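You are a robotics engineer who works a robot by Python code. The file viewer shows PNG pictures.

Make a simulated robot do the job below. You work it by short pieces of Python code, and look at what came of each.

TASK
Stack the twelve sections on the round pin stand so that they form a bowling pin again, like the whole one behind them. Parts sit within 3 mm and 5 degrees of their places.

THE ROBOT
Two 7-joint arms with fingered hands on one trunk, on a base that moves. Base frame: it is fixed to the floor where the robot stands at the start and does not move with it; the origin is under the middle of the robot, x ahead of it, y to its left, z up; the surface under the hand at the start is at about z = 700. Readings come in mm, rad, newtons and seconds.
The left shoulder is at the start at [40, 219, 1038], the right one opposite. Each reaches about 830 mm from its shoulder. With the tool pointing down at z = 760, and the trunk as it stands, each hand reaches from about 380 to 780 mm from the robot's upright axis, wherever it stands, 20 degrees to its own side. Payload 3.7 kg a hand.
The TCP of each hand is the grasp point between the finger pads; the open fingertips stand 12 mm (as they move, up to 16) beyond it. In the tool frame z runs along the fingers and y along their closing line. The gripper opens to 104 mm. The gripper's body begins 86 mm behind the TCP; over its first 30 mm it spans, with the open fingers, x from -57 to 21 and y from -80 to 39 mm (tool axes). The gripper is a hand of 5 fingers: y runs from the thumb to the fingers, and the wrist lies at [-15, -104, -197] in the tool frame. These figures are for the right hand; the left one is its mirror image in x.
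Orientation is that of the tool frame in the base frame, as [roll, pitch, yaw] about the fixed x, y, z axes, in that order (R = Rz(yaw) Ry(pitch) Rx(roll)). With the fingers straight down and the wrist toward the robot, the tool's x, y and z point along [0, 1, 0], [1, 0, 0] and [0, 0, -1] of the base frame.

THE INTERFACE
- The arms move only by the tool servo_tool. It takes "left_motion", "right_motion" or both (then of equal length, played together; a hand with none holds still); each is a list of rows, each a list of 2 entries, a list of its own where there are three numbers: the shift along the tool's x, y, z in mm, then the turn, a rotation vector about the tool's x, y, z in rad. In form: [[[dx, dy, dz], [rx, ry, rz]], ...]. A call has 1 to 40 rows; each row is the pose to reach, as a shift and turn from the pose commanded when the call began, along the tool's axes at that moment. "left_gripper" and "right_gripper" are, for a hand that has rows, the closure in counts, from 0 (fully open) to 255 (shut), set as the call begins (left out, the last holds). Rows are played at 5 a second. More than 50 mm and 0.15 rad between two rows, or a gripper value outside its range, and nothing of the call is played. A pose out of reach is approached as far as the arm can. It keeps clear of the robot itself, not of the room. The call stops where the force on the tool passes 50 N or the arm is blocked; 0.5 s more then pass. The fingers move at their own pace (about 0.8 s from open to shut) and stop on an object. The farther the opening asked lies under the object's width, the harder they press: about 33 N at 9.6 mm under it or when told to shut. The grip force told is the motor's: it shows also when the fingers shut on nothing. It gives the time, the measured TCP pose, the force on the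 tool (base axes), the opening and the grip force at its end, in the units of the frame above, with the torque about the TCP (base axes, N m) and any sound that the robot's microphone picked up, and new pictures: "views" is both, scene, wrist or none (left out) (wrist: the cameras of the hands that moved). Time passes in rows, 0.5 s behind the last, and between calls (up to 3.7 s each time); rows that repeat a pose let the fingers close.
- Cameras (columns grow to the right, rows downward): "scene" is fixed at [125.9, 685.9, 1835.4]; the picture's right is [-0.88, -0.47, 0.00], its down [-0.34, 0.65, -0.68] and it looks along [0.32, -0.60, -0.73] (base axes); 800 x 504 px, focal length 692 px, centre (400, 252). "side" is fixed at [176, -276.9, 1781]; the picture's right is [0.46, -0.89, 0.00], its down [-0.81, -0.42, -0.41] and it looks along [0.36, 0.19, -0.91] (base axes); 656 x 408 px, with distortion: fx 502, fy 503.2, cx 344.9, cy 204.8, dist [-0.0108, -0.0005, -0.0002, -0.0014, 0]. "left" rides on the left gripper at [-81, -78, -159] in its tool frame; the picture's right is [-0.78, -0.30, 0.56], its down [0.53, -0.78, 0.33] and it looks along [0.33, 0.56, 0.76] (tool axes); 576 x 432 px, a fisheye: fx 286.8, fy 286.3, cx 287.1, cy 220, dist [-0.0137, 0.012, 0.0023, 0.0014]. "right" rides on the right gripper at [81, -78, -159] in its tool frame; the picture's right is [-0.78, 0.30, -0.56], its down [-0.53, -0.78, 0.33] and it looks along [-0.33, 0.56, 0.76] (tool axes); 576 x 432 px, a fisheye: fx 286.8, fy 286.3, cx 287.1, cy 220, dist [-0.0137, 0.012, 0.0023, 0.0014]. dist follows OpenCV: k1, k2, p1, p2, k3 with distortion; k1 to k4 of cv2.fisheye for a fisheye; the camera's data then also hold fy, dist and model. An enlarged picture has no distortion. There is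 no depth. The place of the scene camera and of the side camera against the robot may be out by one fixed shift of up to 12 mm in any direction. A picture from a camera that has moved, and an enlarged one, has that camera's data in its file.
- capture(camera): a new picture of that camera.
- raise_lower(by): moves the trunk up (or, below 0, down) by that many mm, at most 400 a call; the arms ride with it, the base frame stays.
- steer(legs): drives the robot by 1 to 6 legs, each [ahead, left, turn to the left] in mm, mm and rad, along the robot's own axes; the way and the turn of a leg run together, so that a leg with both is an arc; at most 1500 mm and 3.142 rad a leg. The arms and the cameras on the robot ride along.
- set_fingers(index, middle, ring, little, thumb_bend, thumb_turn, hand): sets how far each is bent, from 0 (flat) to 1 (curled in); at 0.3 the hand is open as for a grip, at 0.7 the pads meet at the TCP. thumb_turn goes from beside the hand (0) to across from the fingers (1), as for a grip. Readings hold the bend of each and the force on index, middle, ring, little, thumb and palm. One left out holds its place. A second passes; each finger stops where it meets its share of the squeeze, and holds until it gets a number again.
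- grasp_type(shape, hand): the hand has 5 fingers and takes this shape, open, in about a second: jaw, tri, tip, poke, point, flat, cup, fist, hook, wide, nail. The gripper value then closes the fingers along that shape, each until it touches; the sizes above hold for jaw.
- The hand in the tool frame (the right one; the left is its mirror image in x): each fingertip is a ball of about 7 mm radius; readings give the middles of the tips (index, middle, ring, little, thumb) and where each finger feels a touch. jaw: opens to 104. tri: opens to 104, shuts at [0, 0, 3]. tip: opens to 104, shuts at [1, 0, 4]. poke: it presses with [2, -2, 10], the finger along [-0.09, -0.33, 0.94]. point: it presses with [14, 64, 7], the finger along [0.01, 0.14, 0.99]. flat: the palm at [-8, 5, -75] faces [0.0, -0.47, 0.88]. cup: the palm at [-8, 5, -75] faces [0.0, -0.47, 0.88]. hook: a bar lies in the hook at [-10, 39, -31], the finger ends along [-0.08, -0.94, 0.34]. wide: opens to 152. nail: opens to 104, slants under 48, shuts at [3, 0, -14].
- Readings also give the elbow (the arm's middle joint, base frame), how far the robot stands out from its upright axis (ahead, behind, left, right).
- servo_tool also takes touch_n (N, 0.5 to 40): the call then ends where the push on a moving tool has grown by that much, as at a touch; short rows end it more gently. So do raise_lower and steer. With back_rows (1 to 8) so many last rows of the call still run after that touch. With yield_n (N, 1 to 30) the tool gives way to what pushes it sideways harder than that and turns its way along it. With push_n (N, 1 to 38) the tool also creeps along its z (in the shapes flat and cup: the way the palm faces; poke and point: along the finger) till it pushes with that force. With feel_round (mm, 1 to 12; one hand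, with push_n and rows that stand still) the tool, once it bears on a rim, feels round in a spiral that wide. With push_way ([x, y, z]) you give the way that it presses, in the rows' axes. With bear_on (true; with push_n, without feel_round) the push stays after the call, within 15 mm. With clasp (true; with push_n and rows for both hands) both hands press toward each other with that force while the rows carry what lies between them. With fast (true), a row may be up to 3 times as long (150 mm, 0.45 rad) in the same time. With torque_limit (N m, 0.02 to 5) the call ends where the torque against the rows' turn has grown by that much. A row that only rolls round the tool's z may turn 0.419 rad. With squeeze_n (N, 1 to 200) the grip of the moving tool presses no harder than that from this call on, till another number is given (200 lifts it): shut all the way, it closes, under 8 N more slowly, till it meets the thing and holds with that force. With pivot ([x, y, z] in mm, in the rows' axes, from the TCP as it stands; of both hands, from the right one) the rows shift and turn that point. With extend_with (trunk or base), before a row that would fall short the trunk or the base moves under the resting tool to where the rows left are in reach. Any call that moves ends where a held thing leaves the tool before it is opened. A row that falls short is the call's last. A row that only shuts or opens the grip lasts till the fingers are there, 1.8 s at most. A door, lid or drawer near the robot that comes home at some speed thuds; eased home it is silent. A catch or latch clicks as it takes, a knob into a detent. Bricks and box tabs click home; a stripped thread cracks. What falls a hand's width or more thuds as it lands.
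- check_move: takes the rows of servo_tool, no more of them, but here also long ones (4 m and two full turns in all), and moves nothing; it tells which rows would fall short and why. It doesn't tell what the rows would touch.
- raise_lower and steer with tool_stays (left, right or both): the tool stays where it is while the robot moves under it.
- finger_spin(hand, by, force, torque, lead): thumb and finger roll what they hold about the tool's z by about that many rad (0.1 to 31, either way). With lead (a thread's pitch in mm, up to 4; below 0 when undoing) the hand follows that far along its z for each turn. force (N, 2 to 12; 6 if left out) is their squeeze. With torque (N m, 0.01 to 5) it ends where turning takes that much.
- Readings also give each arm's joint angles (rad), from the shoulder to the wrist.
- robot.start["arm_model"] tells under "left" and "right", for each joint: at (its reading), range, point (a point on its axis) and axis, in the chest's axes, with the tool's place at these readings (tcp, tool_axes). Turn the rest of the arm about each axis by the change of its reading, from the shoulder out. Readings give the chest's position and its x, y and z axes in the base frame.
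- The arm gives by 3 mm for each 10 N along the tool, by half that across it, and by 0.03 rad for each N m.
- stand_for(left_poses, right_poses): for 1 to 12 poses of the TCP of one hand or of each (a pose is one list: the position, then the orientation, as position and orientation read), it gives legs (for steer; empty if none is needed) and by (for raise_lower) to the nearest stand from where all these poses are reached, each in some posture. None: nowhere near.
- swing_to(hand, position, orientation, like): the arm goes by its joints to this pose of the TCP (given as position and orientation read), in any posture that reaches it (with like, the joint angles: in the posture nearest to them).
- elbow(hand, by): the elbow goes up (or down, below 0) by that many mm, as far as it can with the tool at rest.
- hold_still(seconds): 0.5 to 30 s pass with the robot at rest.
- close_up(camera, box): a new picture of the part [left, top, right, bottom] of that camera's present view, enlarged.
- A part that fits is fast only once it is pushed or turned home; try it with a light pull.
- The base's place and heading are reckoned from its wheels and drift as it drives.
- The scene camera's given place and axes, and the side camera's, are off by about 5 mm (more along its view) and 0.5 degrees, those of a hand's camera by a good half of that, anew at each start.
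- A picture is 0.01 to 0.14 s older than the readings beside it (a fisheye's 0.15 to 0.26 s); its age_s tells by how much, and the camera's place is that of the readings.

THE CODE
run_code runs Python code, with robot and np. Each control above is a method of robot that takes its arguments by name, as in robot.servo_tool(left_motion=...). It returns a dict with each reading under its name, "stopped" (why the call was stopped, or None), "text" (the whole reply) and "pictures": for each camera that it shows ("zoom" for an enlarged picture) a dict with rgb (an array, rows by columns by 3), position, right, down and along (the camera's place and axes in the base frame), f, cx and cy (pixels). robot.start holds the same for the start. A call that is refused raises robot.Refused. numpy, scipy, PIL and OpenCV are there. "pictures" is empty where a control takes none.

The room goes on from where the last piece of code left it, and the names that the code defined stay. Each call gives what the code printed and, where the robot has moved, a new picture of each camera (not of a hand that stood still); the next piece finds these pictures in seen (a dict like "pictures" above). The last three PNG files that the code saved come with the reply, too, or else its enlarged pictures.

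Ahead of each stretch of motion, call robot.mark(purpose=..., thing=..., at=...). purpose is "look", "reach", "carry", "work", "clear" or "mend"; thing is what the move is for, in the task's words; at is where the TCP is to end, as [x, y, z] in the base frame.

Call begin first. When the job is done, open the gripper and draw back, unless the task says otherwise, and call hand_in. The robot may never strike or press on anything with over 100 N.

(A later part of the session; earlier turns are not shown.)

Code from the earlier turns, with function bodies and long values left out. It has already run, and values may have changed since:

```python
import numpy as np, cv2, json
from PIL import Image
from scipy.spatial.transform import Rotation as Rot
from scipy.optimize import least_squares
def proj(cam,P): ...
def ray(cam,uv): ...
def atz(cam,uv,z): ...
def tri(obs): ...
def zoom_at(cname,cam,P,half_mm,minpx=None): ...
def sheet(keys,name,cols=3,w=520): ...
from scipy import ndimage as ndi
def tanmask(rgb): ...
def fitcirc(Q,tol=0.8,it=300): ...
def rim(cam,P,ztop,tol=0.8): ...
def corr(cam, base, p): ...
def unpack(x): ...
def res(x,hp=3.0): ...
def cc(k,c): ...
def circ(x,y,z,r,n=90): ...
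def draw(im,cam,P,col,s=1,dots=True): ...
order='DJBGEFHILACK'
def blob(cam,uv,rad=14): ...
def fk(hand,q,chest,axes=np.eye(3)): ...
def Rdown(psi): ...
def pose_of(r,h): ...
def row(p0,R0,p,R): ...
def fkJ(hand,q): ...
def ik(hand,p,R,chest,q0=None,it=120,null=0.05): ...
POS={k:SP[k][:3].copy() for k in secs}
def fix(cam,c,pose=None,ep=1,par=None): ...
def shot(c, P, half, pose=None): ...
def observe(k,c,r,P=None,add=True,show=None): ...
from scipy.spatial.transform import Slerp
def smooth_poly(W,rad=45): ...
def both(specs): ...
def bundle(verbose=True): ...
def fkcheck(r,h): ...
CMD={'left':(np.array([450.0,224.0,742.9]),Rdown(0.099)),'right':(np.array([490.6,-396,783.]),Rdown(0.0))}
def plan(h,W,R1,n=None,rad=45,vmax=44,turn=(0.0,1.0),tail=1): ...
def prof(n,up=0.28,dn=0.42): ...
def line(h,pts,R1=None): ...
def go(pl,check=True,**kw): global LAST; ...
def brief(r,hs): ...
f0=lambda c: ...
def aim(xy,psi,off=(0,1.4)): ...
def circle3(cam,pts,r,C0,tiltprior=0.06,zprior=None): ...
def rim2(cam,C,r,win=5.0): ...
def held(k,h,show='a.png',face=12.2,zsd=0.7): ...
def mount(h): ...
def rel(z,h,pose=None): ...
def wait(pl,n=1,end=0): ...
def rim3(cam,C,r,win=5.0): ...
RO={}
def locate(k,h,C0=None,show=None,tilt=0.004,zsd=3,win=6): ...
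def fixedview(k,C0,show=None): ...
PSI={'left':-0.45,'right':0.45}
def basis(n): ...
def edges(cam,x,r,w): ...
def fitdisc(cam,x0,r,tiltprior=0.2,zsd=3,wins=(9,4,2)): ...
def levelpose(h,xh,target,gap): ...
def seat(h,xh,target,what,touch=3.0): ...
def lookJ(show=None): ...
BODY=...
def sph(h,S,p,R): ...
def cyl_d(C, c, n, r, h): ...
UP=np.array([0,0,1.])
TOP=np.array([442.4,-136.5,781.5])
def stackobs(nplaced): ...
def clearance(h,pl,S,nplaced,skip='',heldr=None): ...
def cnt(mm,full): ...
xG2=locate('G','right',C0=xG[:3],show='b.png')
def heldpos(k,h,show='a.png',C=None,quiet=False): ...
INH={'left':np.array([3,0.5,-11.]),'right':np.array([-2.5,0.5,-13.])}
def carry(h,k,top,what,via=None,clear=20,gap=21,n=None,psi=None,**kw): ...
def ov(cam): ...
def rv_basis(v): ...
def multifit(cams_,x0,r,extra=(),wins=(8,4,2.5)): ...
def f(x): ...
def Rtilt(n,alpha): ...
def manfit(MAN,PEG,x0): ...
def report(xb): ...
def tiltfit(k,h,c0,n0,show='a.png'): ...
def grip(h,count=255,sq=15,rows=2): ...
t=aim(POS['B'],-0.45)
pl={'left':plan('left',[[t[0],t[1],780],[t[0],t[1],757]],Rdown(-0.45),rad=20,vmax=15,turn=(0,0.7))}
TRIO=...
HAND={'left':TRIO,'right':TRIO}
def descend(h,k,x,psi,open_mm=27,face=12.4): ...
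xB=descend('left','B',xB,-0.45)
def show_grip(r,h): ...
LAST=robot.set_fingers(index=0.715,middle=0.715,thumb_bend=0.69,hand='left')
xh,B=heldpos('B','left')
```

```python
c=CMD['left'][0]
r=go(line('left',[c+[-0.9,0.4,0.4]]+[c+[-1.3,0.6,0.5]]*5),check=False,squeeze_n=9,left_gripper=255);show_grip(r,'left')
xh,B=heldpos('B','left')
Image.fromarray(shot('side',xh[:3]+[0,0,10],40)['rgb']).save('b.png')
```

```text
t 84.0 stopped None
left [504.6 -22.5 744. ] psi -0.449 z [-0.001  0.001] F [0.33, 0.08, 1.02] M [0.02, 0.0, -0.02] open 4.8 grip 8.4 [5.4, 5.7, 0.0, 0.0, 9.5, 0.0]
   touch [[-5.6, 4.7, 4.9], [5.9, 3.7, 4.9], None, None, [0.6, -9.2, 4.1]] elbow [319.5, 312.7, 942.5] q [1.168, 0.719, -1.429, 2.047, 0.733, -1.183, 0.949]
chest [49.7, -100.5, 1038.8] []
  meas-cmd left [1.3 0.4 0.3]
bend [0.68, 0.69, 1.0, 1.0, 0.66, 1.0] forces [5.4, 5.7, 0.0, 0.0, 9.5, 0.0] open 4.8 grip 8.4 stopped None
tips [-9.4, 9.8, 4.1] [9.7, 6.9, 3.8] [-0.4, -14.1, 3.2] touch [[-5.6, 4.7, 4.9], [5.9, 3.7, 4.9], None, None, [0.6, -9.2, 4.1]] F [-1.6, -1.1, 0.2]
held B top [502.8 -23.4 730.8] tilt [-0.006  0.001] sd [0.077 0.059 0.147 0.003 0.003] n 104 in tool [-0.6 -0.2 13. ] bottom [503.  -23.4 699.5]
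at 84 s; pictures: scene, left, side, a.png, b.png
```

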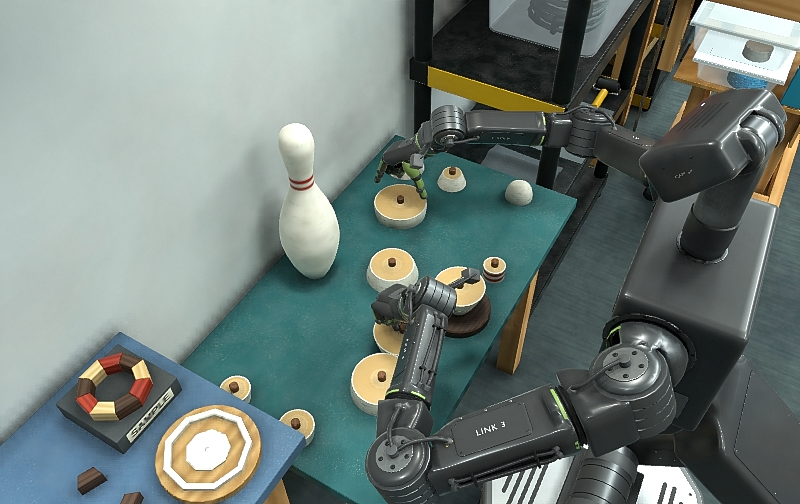

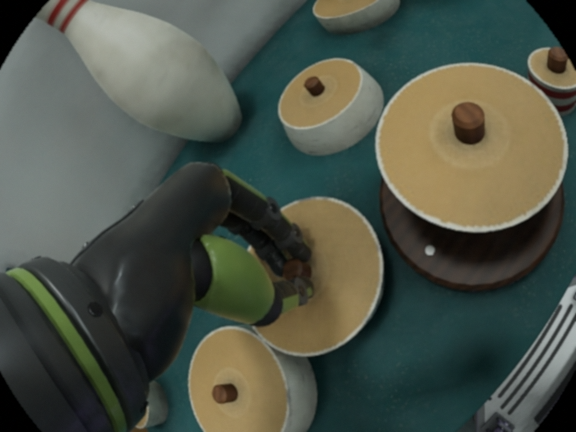

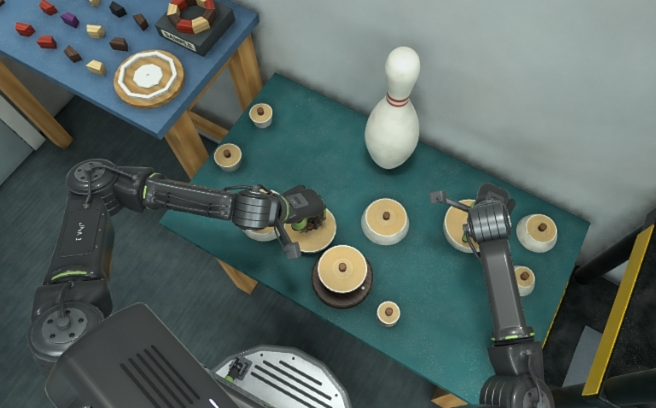

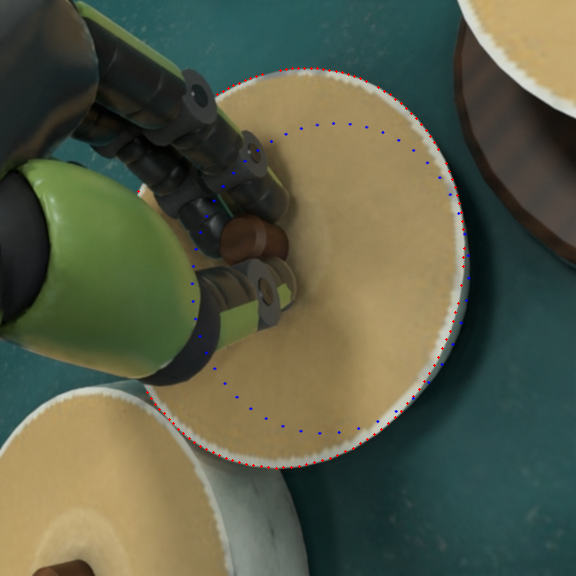

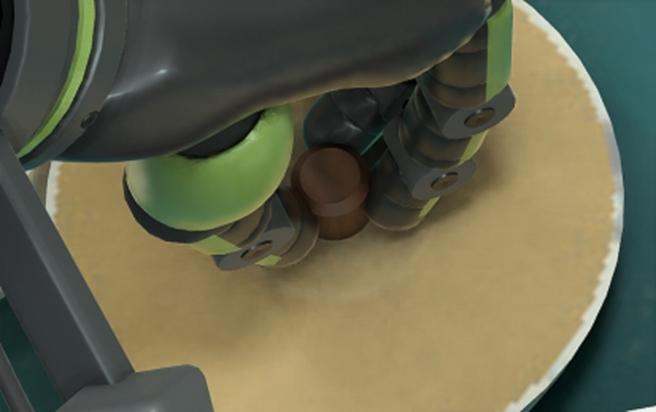

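```python
c=CMD['left'][0].copy()
robot.mark(purpose='carry',thing='third section: light lift to check the hold',at=list(map(float,c+[0,0,8])))
r=go(line('left',[c+[0,0,d] for d in(1.5,4,7,8,8,8,8)]),check=False);show_grip(r,'left')
xh,B=heldpos('B','left')
Image.fromarray(shot('side',xh[:3]+[0,0,10],40)['rgb']).save('b.png')
```

```text
t 85.5 stopped None
left [504.6 -22.  752.9] psi -0.449 z [-0.001  0.001] F [0.04, 0.07, -1.96] M [0.01, 0.01, -0.02] open 4.3 grip 8.8 [5.4, 6.4, 0.0, 0.0, 9.1, 0.1]
   touch [[-5.8, 4.2, 4.0], [6.1, 5.1, 5.3], None, None, [0.4, -8.6, 4.2]] elbow [321.5, 314.5, 947.6] q [1.19, 0.724, -1.436, 2.058, 0.749, -1.189, 0.955]
chest [51.9, -100.8, 1038.5] []
  meas-cmd left [1.3 0.9 1.2]
bend [0.68, 0.69, 1.0, 1.0, 0.66, 1.0] forces [5.4, 6.4, 0.0, 0.0, 9.1, 0.1] open 4.3 grip 8.8 stopped None
tips [-9.4, 9.8, 4.1] [9.5, 8.1, 5.2] [-0.4, -14.1, 3.2] touch [[-5.8, 4.2, 4.0], [6.1, 5.1, 5.3], None, None, [0.4, -8.6, 4.2]] F [-0.2, -0.1, -2.0]
held B top [503.  -23.5 738.6] tilt [0.005 0.02 ] sd [0.083 0.063 0.146 0.003 0.003] n 98 in tool [-0.6 -0.1 13.2] bottom [502.8 -24.1 707.3]
at 86 s; pictures: scene, left, side, a.png, b.png
```

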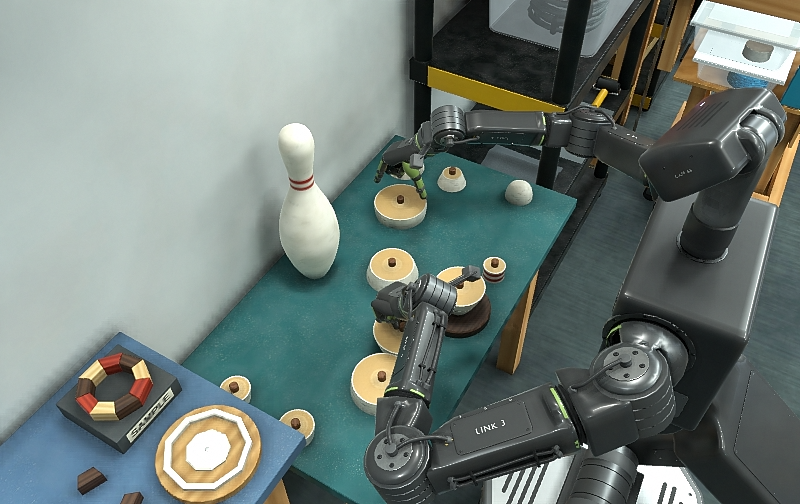

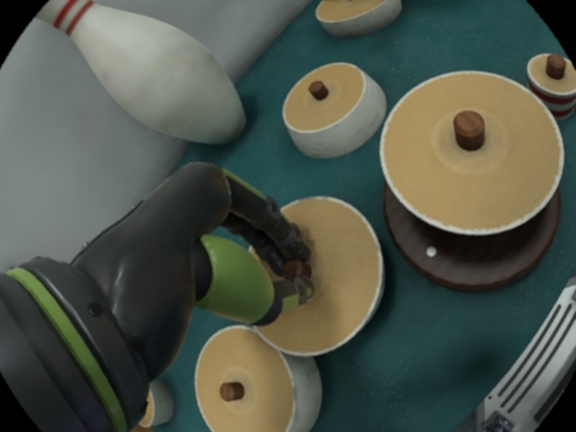

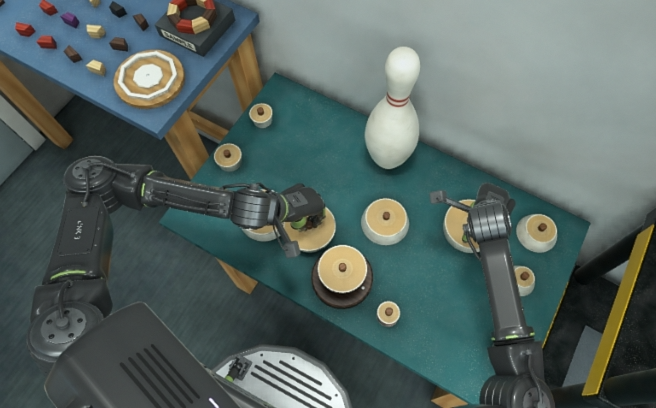

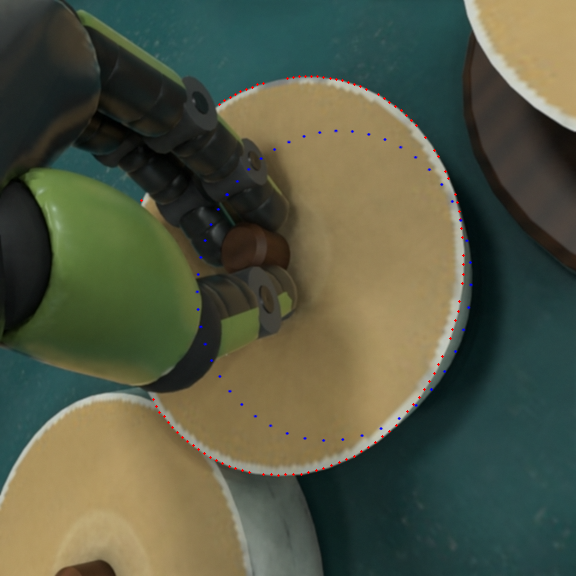

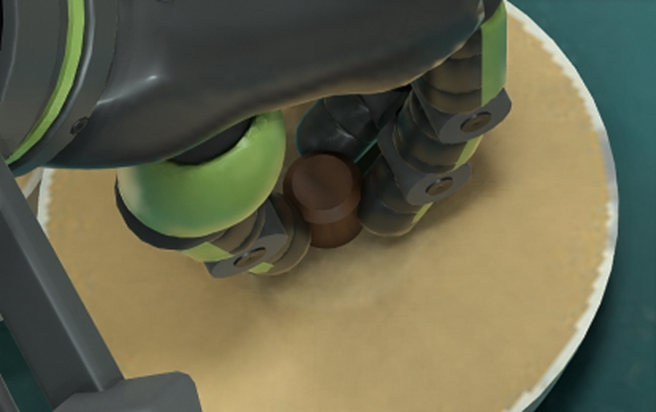

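```python
def pieceS(k,inh):
    a=np.linspace(0,6.28,16,endpoint=False);rt=RO.get(k,32);rb=RO[order[order.index(k)-1]]
    return [(rt*np.cos(t),rt*np.sin(t),inh[2],0) for t in a]+[(rb*np.cos(t),rb*np.sin(t),inh[2]+31.3,0) for t in a]+[(0,0,inh[2]+31.3,0)]+[(rb*.5*np.cos(t),rb*.5*np.sin(t),inh[2]+31.3,0) for t in a]
def carry(h,k,top,what,via=None,clear=12,gap=20,n=None,psi=None,vmax=32,rad=35,dry=False,**kw):
    c=CMD[h][0];R1=Rdown(PSI[h] if psi is None else psi)
    t=np.array(top)+[0,0,gap+31.3]-R1@INH[h]
    W=via(c,t) if via else [[c[0],c[1],t[2]+clear],[t[0],t[1],t[2]+clear]]
    pl={h:plan(h,W+[t],R1,rad=rad,turn=(0.08,0.92),n=n,vmax=vmax)}
    w=clearance(h,pl[h],HAND[h]+pieceS(k,INH[h]),order.index(k),skip=k)
    if dry:return pl
    robot.mark(purpose='carry',thing=what,at=[float(t[0]),float(t[1]),float(t[2]-gap)])
    return go(pl,**kw)
xt=locate('J','left',C0=TOP)
TL=np.array([440.2,-138.8,780.0])
pl=carry('left','B',TL,'',dry=True)
for p_,R_ in zip(pl['left']['P'],pl['left']['R']):
    C,r_=sph('left',pieceS('B',INH['left']),p_,R_);print(p_.round(0),round(min(cyl_d(C,c_,UP,rr,hh).min() for c_,rr,hh in stackobs(2))),end=' | ')
```

```text
J left at [ 438.6 -139.3  779.5] tilt [-0.006  0.001] sd [0.06 0.07 0.12] | flat [ 438.1 -138. ] -1.5 n 140 | in tool [-132.9   -7.6  -27.7] | camdata-cmd [ 3.4  1.5 -0.6]
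left 11 rows; clearance {'stack': (4, 10), 'E': (5, 0), 'F': (61, 0), 'L': (85, 10), 'pin': (139, 3)}
[503. -23. 756.] 11 | [503. -23. 773.] 14 | [503. -23. 801.] 21 | [503. -24. 831.] 28 | [495. -39. 854.] 29 | [480. -65. 856.] 28 | [466. -91. 856.] 16 | [ 453. -115.  856.] 16 | [ 444. -131.  853.] 13 | [ 441. -138.  847.] 7 | [ 441. -138.  844.] 4 |
at 86 s; pictures: 433_zoom.png
```

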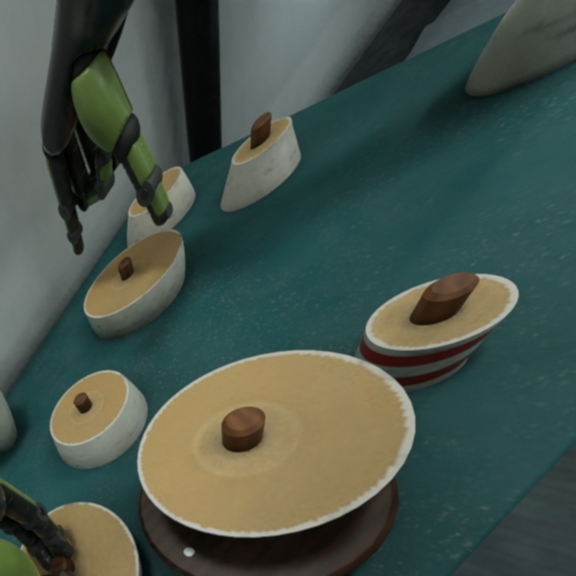

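```python
TL=np.array([439.8,-138.3,780.0])
r=carry('left','B',TL,'third section onto the stack');show_grip(r,'left')
xh,B=heldpos('B','left')
xt=locate('J','left',C0=TL,show='b.png',zsd=1.0)
sceneheld('B',xh,'c.png')
```

```text
left 11 rows; clearance {'stack': (4, 10), 'E': (5, 0), 'F': (61, 0), 'L': (86, 10), 'pin': (139, 3)}
t 88.2 stopped None
left [ 441.9 -138.3  845.3] psi -0.447 z [-0.003  0.002] F [-0.5, -0.6, -1.8] M [-0.03, 0.0, -0.01] open 5.3 grip 8.9 [5.3, 7.2, 0.0, 0.0, 9.4, 0.1]
   touch [[-4.6, 5.4, 4.1], [6.2, 4.4, 4.8], None, None, [0.8, -9.0, 4.3]] elbow [389.3, 205.7, 993.5] q [1.419, 0.34, -1.4, 2.135, 0.888, -1.567, 1.269]
chest [51.3, -100.3, 1035.7] []
  meas-cmd left [ 1.8 -0.5  0.8]
bend [0.69, 0.69, 1.0, 1.0, 0.66, 1.0] forces [5.3, 7.2, 0.0, 0.0, 9.4, 0.1] open 5.3 grip 8.9 stopped None
tips [-7.7, 9.1, 4.3] [9.5, 8.1, 5.2] [0.2, -14.6, 2.7] touch [[-4.6, 5.4, 4.1], [6.2, 4.4, 4.8], None, None, [0.8, -9.0, 4.3]] F [-0.5, -0.6, -1.8]
held B top [ 439.8 -138.1  831.3] tilt [0.022 0.023] sd [0.081 0.066 0.149 0.003 0.003] n 93 in tool [-0.4 -0.1 13.2] bottom [ 439.2 -138.8  800. ]
J no rim
Traceback (most recent call last):
  File "code67", line 6, in <module>
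    sceneheld('B',xh,'c.png')
    ^^^^^^^^^
NameError: name 'sceneheld' is not defined
at 88 s; pictures: scene, left, side, a.png, b.png
```

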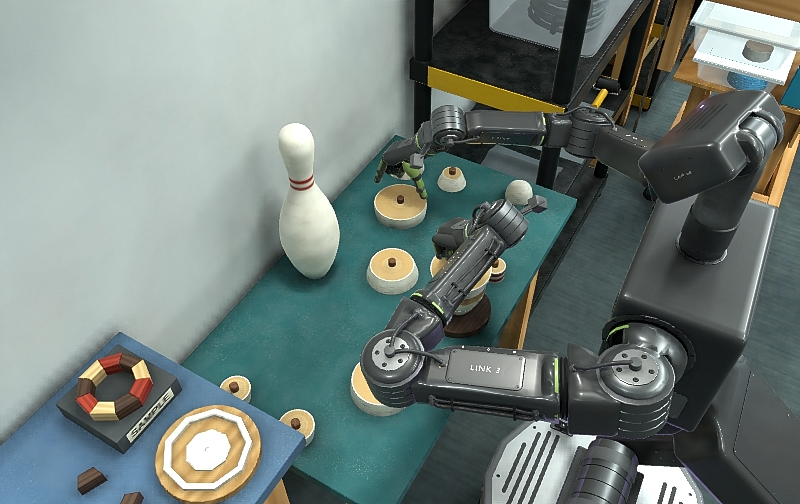

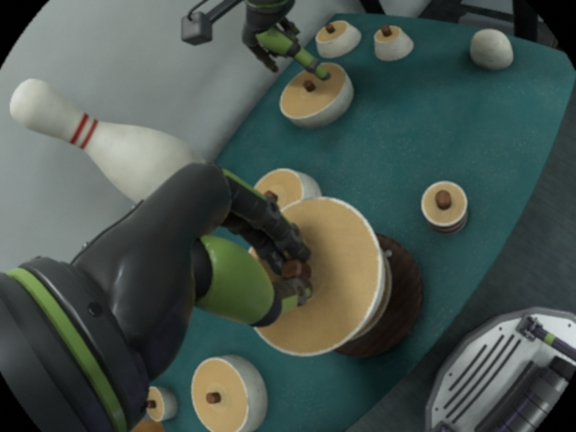

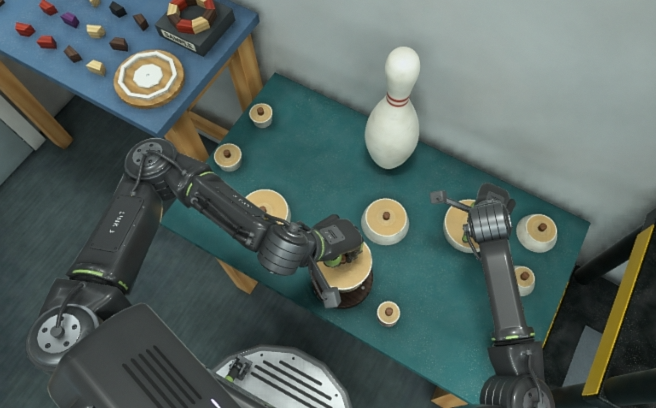

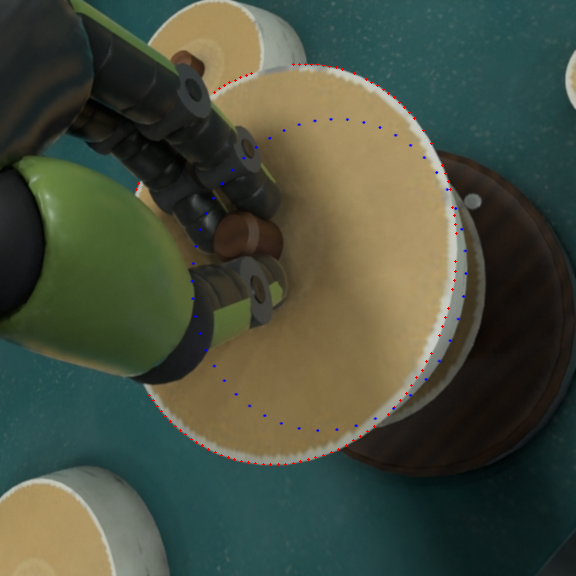

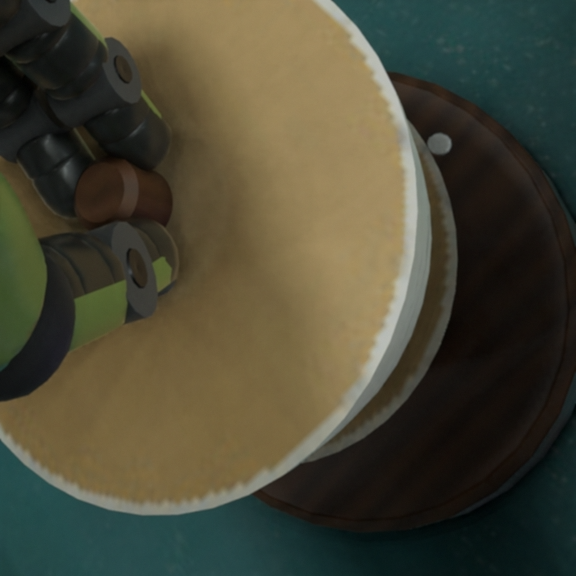

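```python
def arcfit(k,h,C0,xh,kh,show='b.png',win=4):
    p,R=CMD[h];C0=np.array(C0,float);cam=rel(shot(h,C0,RO[k]+12,(p,R)),h);rgb=cam['rgb'];H,W=rgb.shape[:2]
    G=cv2.GaussianBlur(np.log(rgb[...,2].astype(np.float32)+rgb[...,0]+10),(0,0),1.0)
    e1,e2,n=basis(xh[3:]);a=np.linspace(0,2*np.pi,60);rg=np.outer(np.cos(a),e1)+np.outer(np.sin(a),e2)
    rt=RO.get(kh,32);rb=RO[k]
    hull=cv2.convexHull(proj(cam,np.vstack([xh[:3]+rt*rg,xh[:3]-31.3*n+rb*rg,xh[:3]-15*n+((rt+rb)/2+1.5)*rg])).astype(np.float32))
    dcam=(cam['position']-C0)[:2];a0=np.arctan2(dcam[1],dcam[0]);c=C0[:2].copy()
    for w in(win,1.5):
        pts=[]
        for t in a0+np.linspace(-1.7,1.7,110):
            rs=np.arange(rb-w,rb+w,0.05);u=proj(cam,np.c_[c[0]+rs*np.cos(t),c[1]+rs*np.sin(t),np.full(len(rs),C0[2])])
            if u.min()<1 or u[:,0].max()>W-2 or u[:,1].max()>H-2:continue
            if cv2.pointPolygonTest(hull,tuple(map(float,u[len(u)//2])),True)>-10:continue
            ok=np.array([cv2.pointPolygonTest(hull,tuple(map(float,q)),True)<-5 for q in u[::8]]).repeat(8)[:len(u)]
            g=ndi.gaussian_filter1d(ndi.map_coordinates(G,[u[:,1],u[:,0]],order=1),3,order=1);g[~ok]=0;j=g.argmin()
            if 2<j<len(g)-3 and g[j]<-0.004:pts.append(u[j])
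        pts=np.array(pts)
        if len(pts)<10:print('no arc');return None
        Q=atz(cam,pts,C0[2])[:,:2];s=least_squares(lambda c:(np.linalg.norm(Q-c,axis=1)-rb)/0.15,c,loss='cauchy');c=s.x
    print('arc',k,c.round(1),'at z',C0[2].round(1),'n',int((np.abs(s.fun)<2).sum()),len(pts))
    if show:
        im=np.clip(255*(rgb/255.)**0.7,0,255).astype(np.uint8)
        for u in pts:cv2.circle(im,(int(u[0]),int(u[1])),1,(255,0,0),-1)
        Image.fromarray(im).save(show)
    return np.r_[c,C0[2]]
def fixedheld(k,x):
    res=[]
    for cname in('side','scene'):
        cm=fix(shot(cname,x[:3],RO[k]+25),cname);o=rim3(cm,x[:3],RO[k],5)
        if o is not None and len(o[2])>25:
            Q=atz(cm,o[2],x[2])[:,:2];c=least_squares(lambda c:np.linalg.norm(Q-c,axis=1)-RO[k],o[0]).x
            print(cname,k,c.round(1),'at z',round(x[2],1),'dia err',round(2*(o[1]-RO[k]),1),'n',len(o[2]));res.append((cm,proj(cm,np.r_[c,x[2]])[0]))
    if len(res)==2:
        P=tri(res)[0];print('both',P.round(1));return P
xt=arcfit('J','left',TL,xh,'B')
fixedheld('B',xh+[2,1,1,0,0])
```

```text
arc J [ 438.9 -138.3] at z 780.0 n 49 49
side B [ 442.6 -138.1] at z 832.3 dia err -1.4 n 40
scene B [ 442.6 -139.8] at z 832.3 dia err -0.3 n 34
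both [ 442.  -138.3  834.1]
at 88 s; pictures: b.png
```

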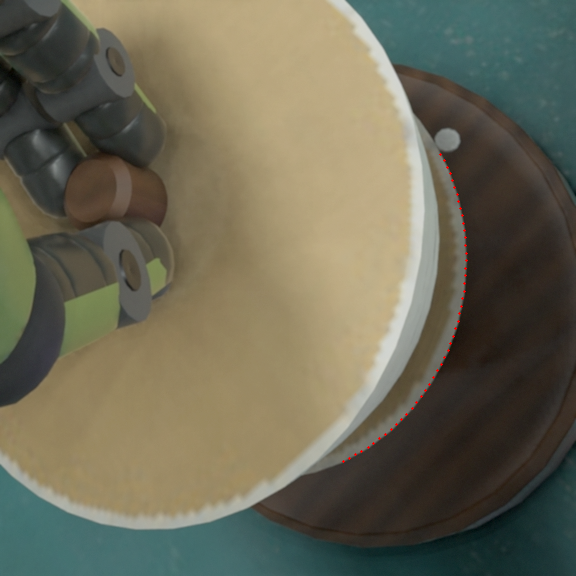

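```python
def seat(h,xh,target,what,touch=3.0,level=0.045):
    p,R=CMD[h];n=basis(xh[3:])[2];B=xh[:3]-31.3*n
    if np.arccos(n[2])>level:p1,R1,B=levelpose(h,xh,target,0)
    else:p1,R1=np.array(target[:3])+(p-B),R
    g0=B[2]-target[2];print('gap',round(g0,1),'shift of hole',(np.array(target[:2])-B[:2]).round(1))
    sl=Slerp([0,1],Rot.from_matrix([R,R1]));P=[];Rs=[]
    big=np.linalg.norm(p1[:2]-p[:2])>2.5 or np.linalg.norm(Rot.from_matrix(R.T@R1).as_rotvec())>0.03
    for u,g in ([(0.4,g0-0.7),(0.85,g0-1.7),(1,g0-3)] if big else [(0.8,g0-1.3),(1,g0-3.3)]):
        P.append(np.r_[p[:2]+u*(p1[:2]-p[:2]),p[2]+u*(p1[2]+g0-p[2])-(g0-g)]);Rs.append(sl(u).as_matrix())
    while g>-4.5:
        g-=(2.2 if g>11 else 3.0 if g>4.5 else 1.3);P.append(p1+[0,0,g]);Rs.append(R1)
    pl={h:dict(rows=[row(p,R,a,b) for a,b in zip(P,Rs)],P=np.array(P),R=Rs)}
    robot.mark(purpose='carry',thing=what,at=list(map(float,p1)))
    z0=pose_of(LAST,h)[0][2];r=go(pl,touch_n=touch)
    print('came down',round(z0-pose_of(r,h)[0][2],1),'of',round(g0,1))
seat('left',xh,[439.5,-137.5,779.7],'third section onto the peg of the second')
xh,B=heldpos('B','left')
fixedheld('B',np.array([442.4,-136.5,812.5,0,0]))
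```

```text
gap 20.3 shift of hole [0.3 1.3]
t 91.1 stopped stopped in row 12 (left hand): the force on the tool changed by as much as was asked; the commanded pose now lies on the row's line, as far along as the tool got
left [ 440.  -136.3  825.3] psi -0.449 z [-0.002  0.003] F [-0.9, -0.9, -1.3] M [0.0, -0.01, -0.03] open 5.1 grip 9.5 [6.3, 7.9, 0.0, 0.0, 9.3, 0.0]
   touch [[-5.1, 5.0, 3.1], [6.5, 5.3, 6.8], None, None, [0.2, -8.7, 2.9]] elbow [387.4, 210.9, 983.1] q [1.377, 0.353, -1.433, 2.138, 0.833, -1.545, 1.271]
chest [51.3, -100.3, 1035.7] []
  meas-cmd left [-0.5  0.2  0. ]
came down 20.0 of 20.3
held B top [ 440.1 -136.7  812.2] tilt [-0.003  0.013] sd [0.079 0.064 0.148 0.003 0.003] n 95 in tool [-0.4 -0.2 13.1] bottom [ 440.1 -137.1  780.9]
side B [ 441.5 -136.2] at z 812.5 dia err 0.1 n 37
scene B [ 441.8 -136.5] at z 812.5 dia err -0.2 n 45
both [ 441.6 -136.2  812.8]
at 91 s; pictures: scene, left, side, a.png
```

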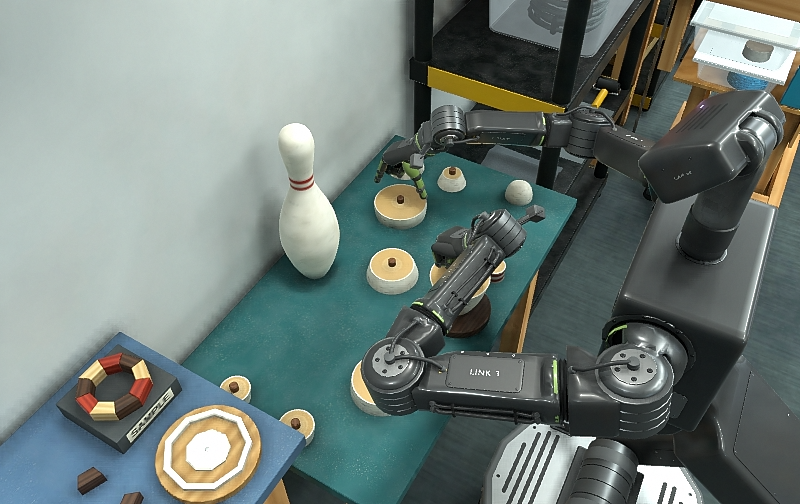

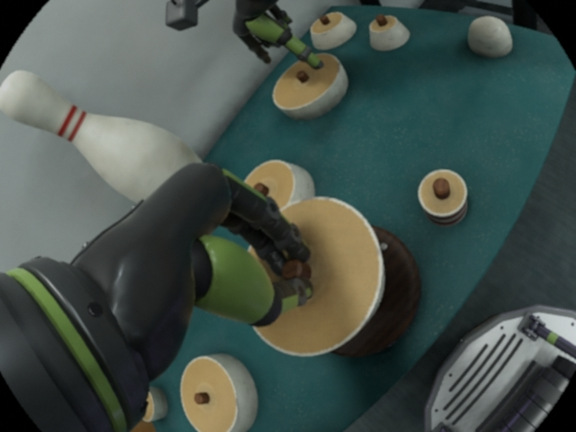

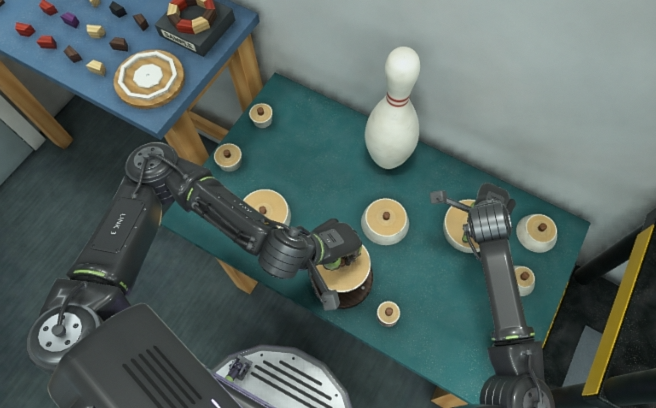

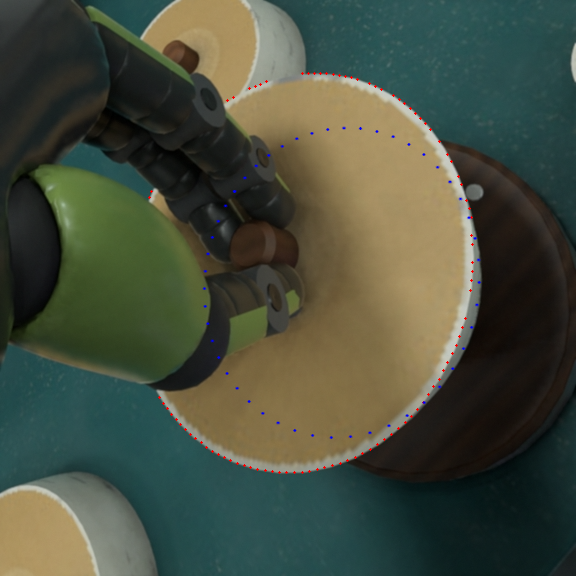

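```python
TOP=np.array([441.8,-136.4,812.7])
robot.mark(purpose='reach',thing='fourth section, by its peg',at=[682,-339,746])
LAST=robot.grasp_type(shape='tri',hand='right')
c=CMD['left'][0];te=aim(POS['E']-[1.5,1,0],-0.2);tg=aim(xG2,0.0)
pl=wait(both({'left':dict(W=[[c[0],c[1],852],[te[0],te[1],845],[te[0],te[1],759]],R1=Rdown(-0.2),rad=55,turn=(0.1,0.9)),
         'right':dict(W=[[tg[0],tg[1],770],[tg[0],tg[1],761]],R1=Rdown(0.0),rad=4)}))
clearance('left',pl['left'],TRIO,3,skip='E')
robot.mark(purpose='reach',thing='fifth section (left hand lets go of the third) and fourth section (right hand)',at=[te[0],te[1],759])
r=go(pl,left_gripper=cnt(34,104),right_gripper=cnt(34,104))
fixedheld('B',np.r_[TOP,0,0])
xG=locate('G','right',show='a.png');xE=locate('E','left',show='b.png')
```

```text
left 12 rows; clearance {'stack': (0, 0), 'F': (115, 0), 'C': (115, 11), 'L': (119, 0), 'blue': (143, 11)}
t 96.0 stopped None
left [489.1  90.3 758.4] psi -0.199 z [-0.002  0.001] F [-0.2, -0.1, 0.1] M [-0.02, -0.01, 0.01] open 33.6 grip 0.0 [0.1, 0.0, 0.0, 0.0, 0.0, 0.0]
   touch None elbow [250.7, 383.6, 971.5] q [1.159, 1.047, -1.393, 2.213, 0.745, -1.196, 1.063]
right [ 679.6 -338.4  759.7] psi -0.001 z [-0.004 -0.002] F [0.4, -0.5, 0.9] M [-0.02, -0.02, -0.01] open 33.1 grip 0.1 [0.0, 0.1, 0.1, 0.0, 0.0, 0.1]
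   touch None elbow [319.3, -508.5, 932.4] q [1.112, 0.684, -1.077, 1.4, -2.335, 1.164, -2.475]
chest [49.9, -100.2, 1036.4] []
  meas-cmd left [ 2.1  0.2 -0.6]
  meas-cmd right [-2.2  1.7 -1.3]
side B [ 441.1 -136.8] at z 812.7 dia err -0.1 n 106
scene B [ 441.2 -136.5] at z 812.7 dia err -0.1 n 120
both [ 441.2 -136.7  812.4]
G right at [ 683.3 -341.   733.9] tilt [-0.002 -0.002] sd [0.07 0.06 0.14] | flat [ 683.8 -341.4] 0.6 n 77 | in tool [-0.9  1.5 27.1] | camdata-cmd [-2.5  1.  -0.7]
E left at [488.3  89.8 729.1] tilt [-0.001  0.002] sd [0.07 0.06 0.16] | flat [486.7  88.7] -1.9 n 93 | in tool [-0.1  1.3 29.9] | camdata-cmd [2.9 1.5 0.9]
at 96 s; pictures: scene, right, left, side, a.png, b.png
```

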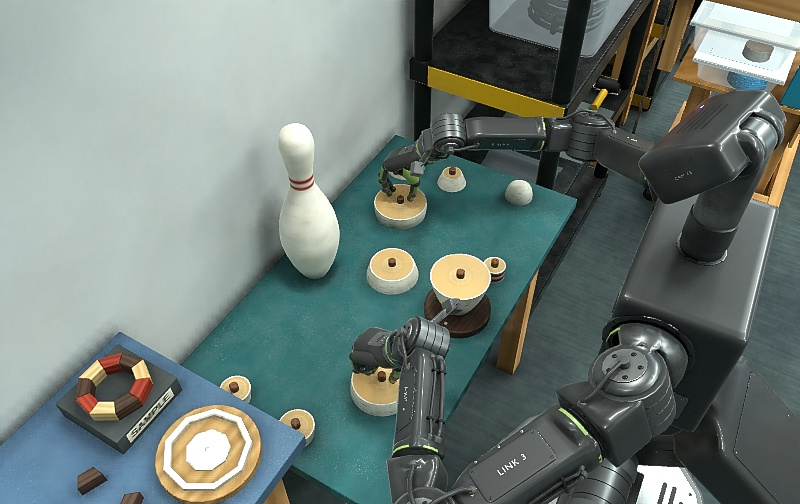

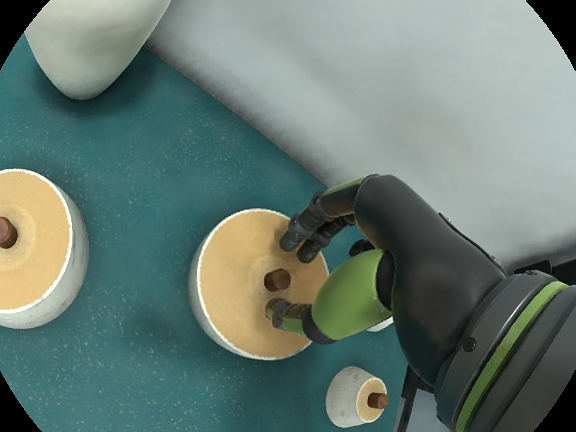

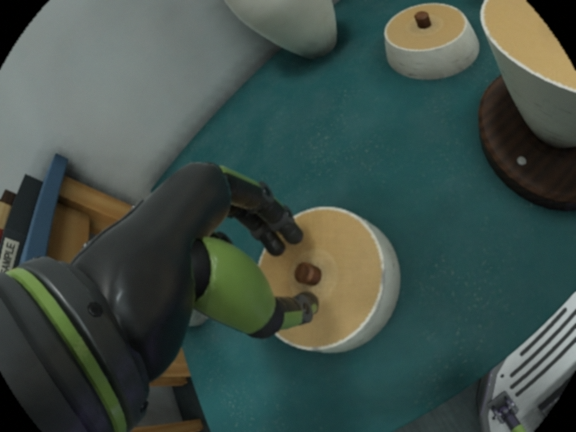

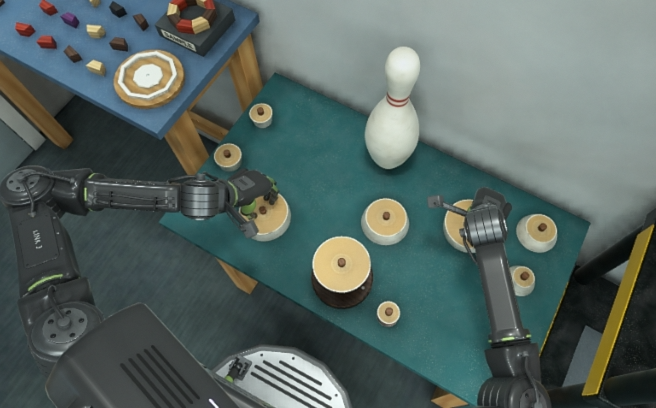

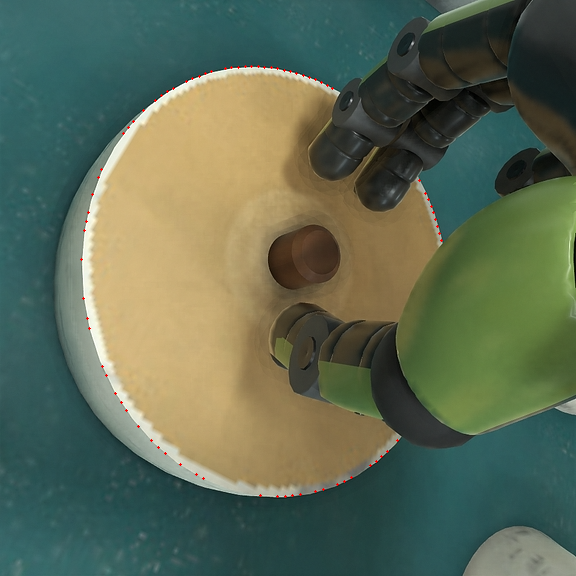

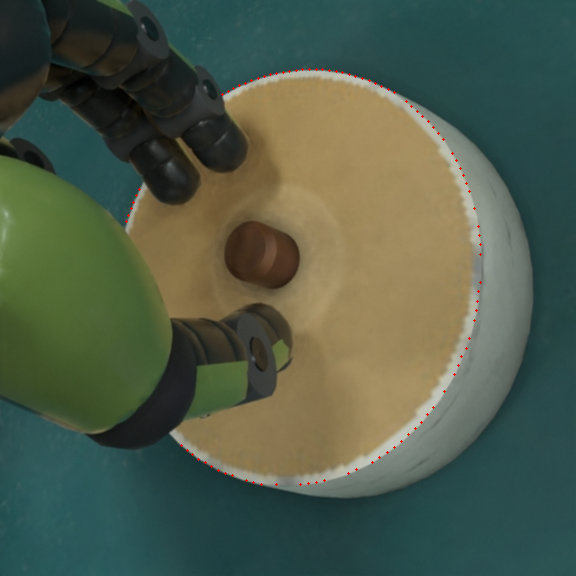

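```python
def dline(h,x,psi,face):
    c=CMD[h][0];t=np.r_[aim(x,psi,(0,0.7)),x[2]+face];d=c[2]-t[2]
    return line(h,[np.r_[c[:2]+u*(t[:2]-c[:2]),t[2]+g] for u,g in((0.7,d*0.8),(1,d*0.45),(1,d*0.15),(1,0))],Rdown(psi))
robot.mark(purpose='reach',thing='fourth section (right hand) and fifth section (left hand), by their pegs',at=[683,-341,746])
r=go({**dline('right',xG,0.0,12.5),**dline('left',xE,-0.2,13.6)},check=False,left_gripper=cnt(26,104),right_gripper=cnt(26,104))
xG=locate('G','right',C0=xG[:3],show='a.png');xE=locate('E','left',C0=xE[:3],show='b.png')
```

```text
t 97.3 stopped None
right [ 680.8 -340.   744.1] psi -0.001 z [-0.004 -0.002] F [-0.4, -0.5, 0.6] M [0.01, 0.01, -0.01] open 25.4 grip 0.0 [0.0, 0.1, 0.0, 0.1, 0.1, 0.0]
   touch None elbow [322.9, -504.6, 926.1] q [1.093, 0.679, -1.086, 1.377, -2.346, 1.131, -2.478]
left [487.4  90.7 743.5] psi -0.199 z [-0.002  0.001] F [-0.4, -0.4, 1.1] M [-0.03, 0.02, 0.01] open 24.7 grip 0.0 [0.4, 0.0, 0.0, 0.1, 1.3, 0.0]
   touch [[-11.9, 18.9, 12.5], None, None, None, [-4.2, -17.7, 12.0]] elbow [244.9, 383.1, 963.0] q [1.122, 1.04, -1.407, 2.196, 0.698, -1.168, 1.073]
chest [49.8, -100.3, 1036.4] []
  meas-cmd right [-1.8  1.  -2.3]
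  meas-cmd left [-0.2  0.8  0.8]
G right at [ 683.8 -340.7  733. ] tilt [-0.003 -0.002] sd [0.06 0.06 0.12] | flat [ 683.4 -340.2] -0.6 n 75 | in tool [ 0.3  1.1 13.5] | camdata-cmd [-1.2  0.9 -0.5]
E left at [488.7  90.4 730.2] tilt [-0.     0.002] sd [0.07 0.05 0.14] | flat [489.4  90.8] 0.8 n 83 | in tool [ 0.7  1.  12.4] | camdata-cmd [1.7 0.6 1.7]
at 97 s; pictures: scene, right, left, side, a.png, b.png
```

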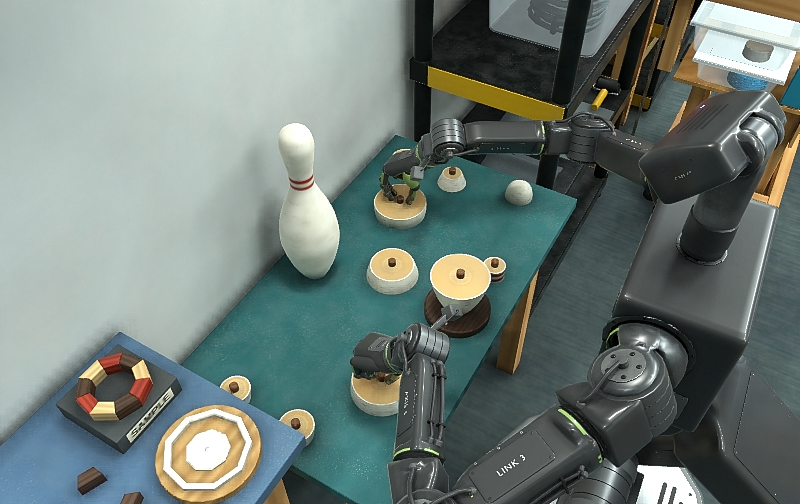

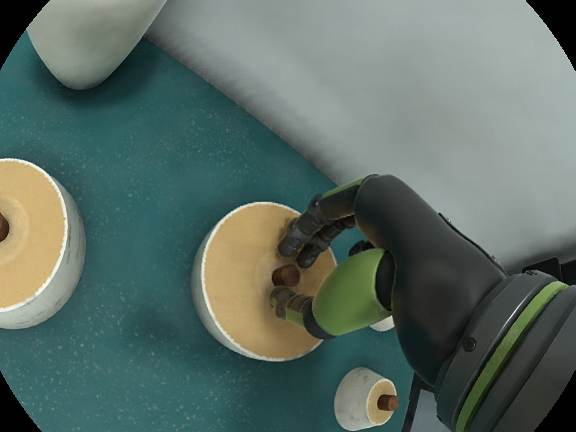

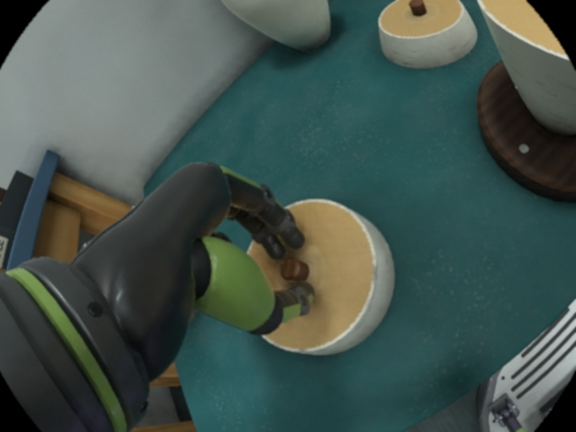

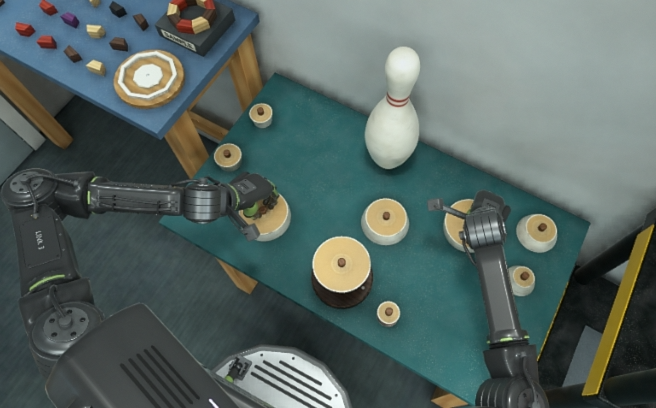

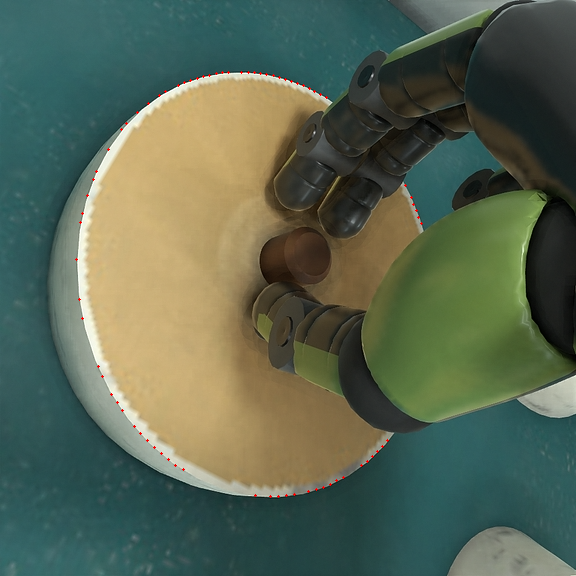

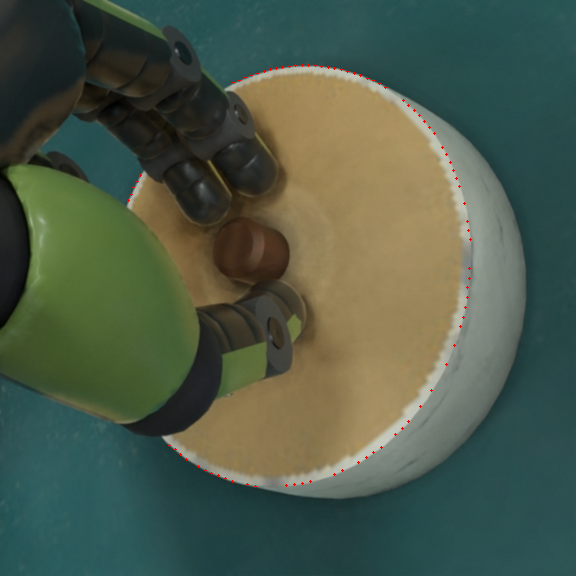

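```python
def grip(h,k,shift=(0,0,0),sq=9,rows=6):
    c=CMD[h][0]+shift
    r=go(line(h,[c]*rows),check=False,squeeze_n=sq,**{h+'_gripper':255})
    f=r[h+'_finger forces'];print('tips',[r[h+'_fingertips'][i] for i in(0,1,4)])
    return f[4]>0.7*sq and min(f[0],f[1])>0.35*sq and abs(f[0]-f[1])<0.3*sq
INH['right']=np.array([0,1,12.4])
ok=grip('right','G',[0,0,-0.9]);print(ok)
xh,B=heldpos('G','right')
if ok:
    c=CMD['right'][0].copy()
    robot.mark(purpose='carry',thing='fourth section: light lift to check the hold',at=list(map(float,c+[0,0,10])))
    r=go(line('right',[c+[0,0,d] for d in(1.5,4,8,10)]),check=False);show_grip(r,'right')
    xh,B=heldpos('G','right')
```

```text
t 99.4 stopped None
right [ 681.2 -340.7  744.1] psi -0.001 z [-0.004 -0.002] F [-0.63, 0.15, 0.3] M [0.01, -0.02, 0.04] open 7.3 grip 9.7 [6.0, 6.1, 0.0, 0.0, 9.4, 0.1]
   touch [[4.7, 6.2, 4.8], [-6.0, 7.3, 4.1], None, None, [0.7, -7.0, 3.0]] elbow [322.6, -504.4, 926.4] q [1.091, 0.677, -1.086, 1.375, -2.347, 1.129, -2.478]
chest [49.7, -100.4, 1036.3] []
  meas-cmd right [-1.4  0.3 -1.4]
tips [[9.3, 9.4, 3.5], [-9.2, 9.9, 4.1], [-0.2, -13.3, 2.1]]
True
held G top [ 683.6 -340.8  733.2] tilt [-0.004 -0.004] sd [0.084 0.081 0.151 0.003 0.003] n 80 in tool [ 0.2  1.  12.4] bottom [ 683.8 -340.6  701.9]
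t 100.7 stopped None
right [ 681.3 -340.9  754.6] psi -0.001 z [-0.004 -0.002] F [0.0, 0.1, -3.3] M [-0.01, 0.02, -0.03] open 7.4 grip 9.4 [5.9, 5.7, 0.1, 0.0, 8.7, 0.1]
   touch [[4.8, 6.9, 4.4], [-5.6, 7.4, 3.2], None, None, [0.2, -7.4, 3.6]] elbow [325.3, -504.0, 932.2] q [1.107, 0.682, -1.082, 1.386, -2.337, 1.148, -2.48]
chest [50.1, -100.4, 1036.3] []
  meas-cmd right [-1.3  0.1 -0.9]
bend [0.67, 0.67, 1.0, 1.0, 0.66, 1.0] forces [5.9, 5.7, 0.1, 0.0, 8.7, 0.1] open 7.4 grip 9.4 stopped None
tips [9.0, 10.8, 4.3] [-8.3, 11.5, 3.9] [-0.4, -12.3, 2.8] touch [[4.8, 6.9, 4.4], [-5.6, 7.4, 3.2], None, None, [0.2, -7.4, 3.6]] F [0.0, 0.1, -3.3]
held G top [ 683.8 -340.5  742.9] tilt [ 0.013 -0.009] sd [0.084 0.08  0.154 0.002 0.003] n 81 in tool [ 0.5  1.2 12.6] bottom [ 683.4 -340.2  711.7]
at 101 s; pictures: scene, right, side, a.png
```

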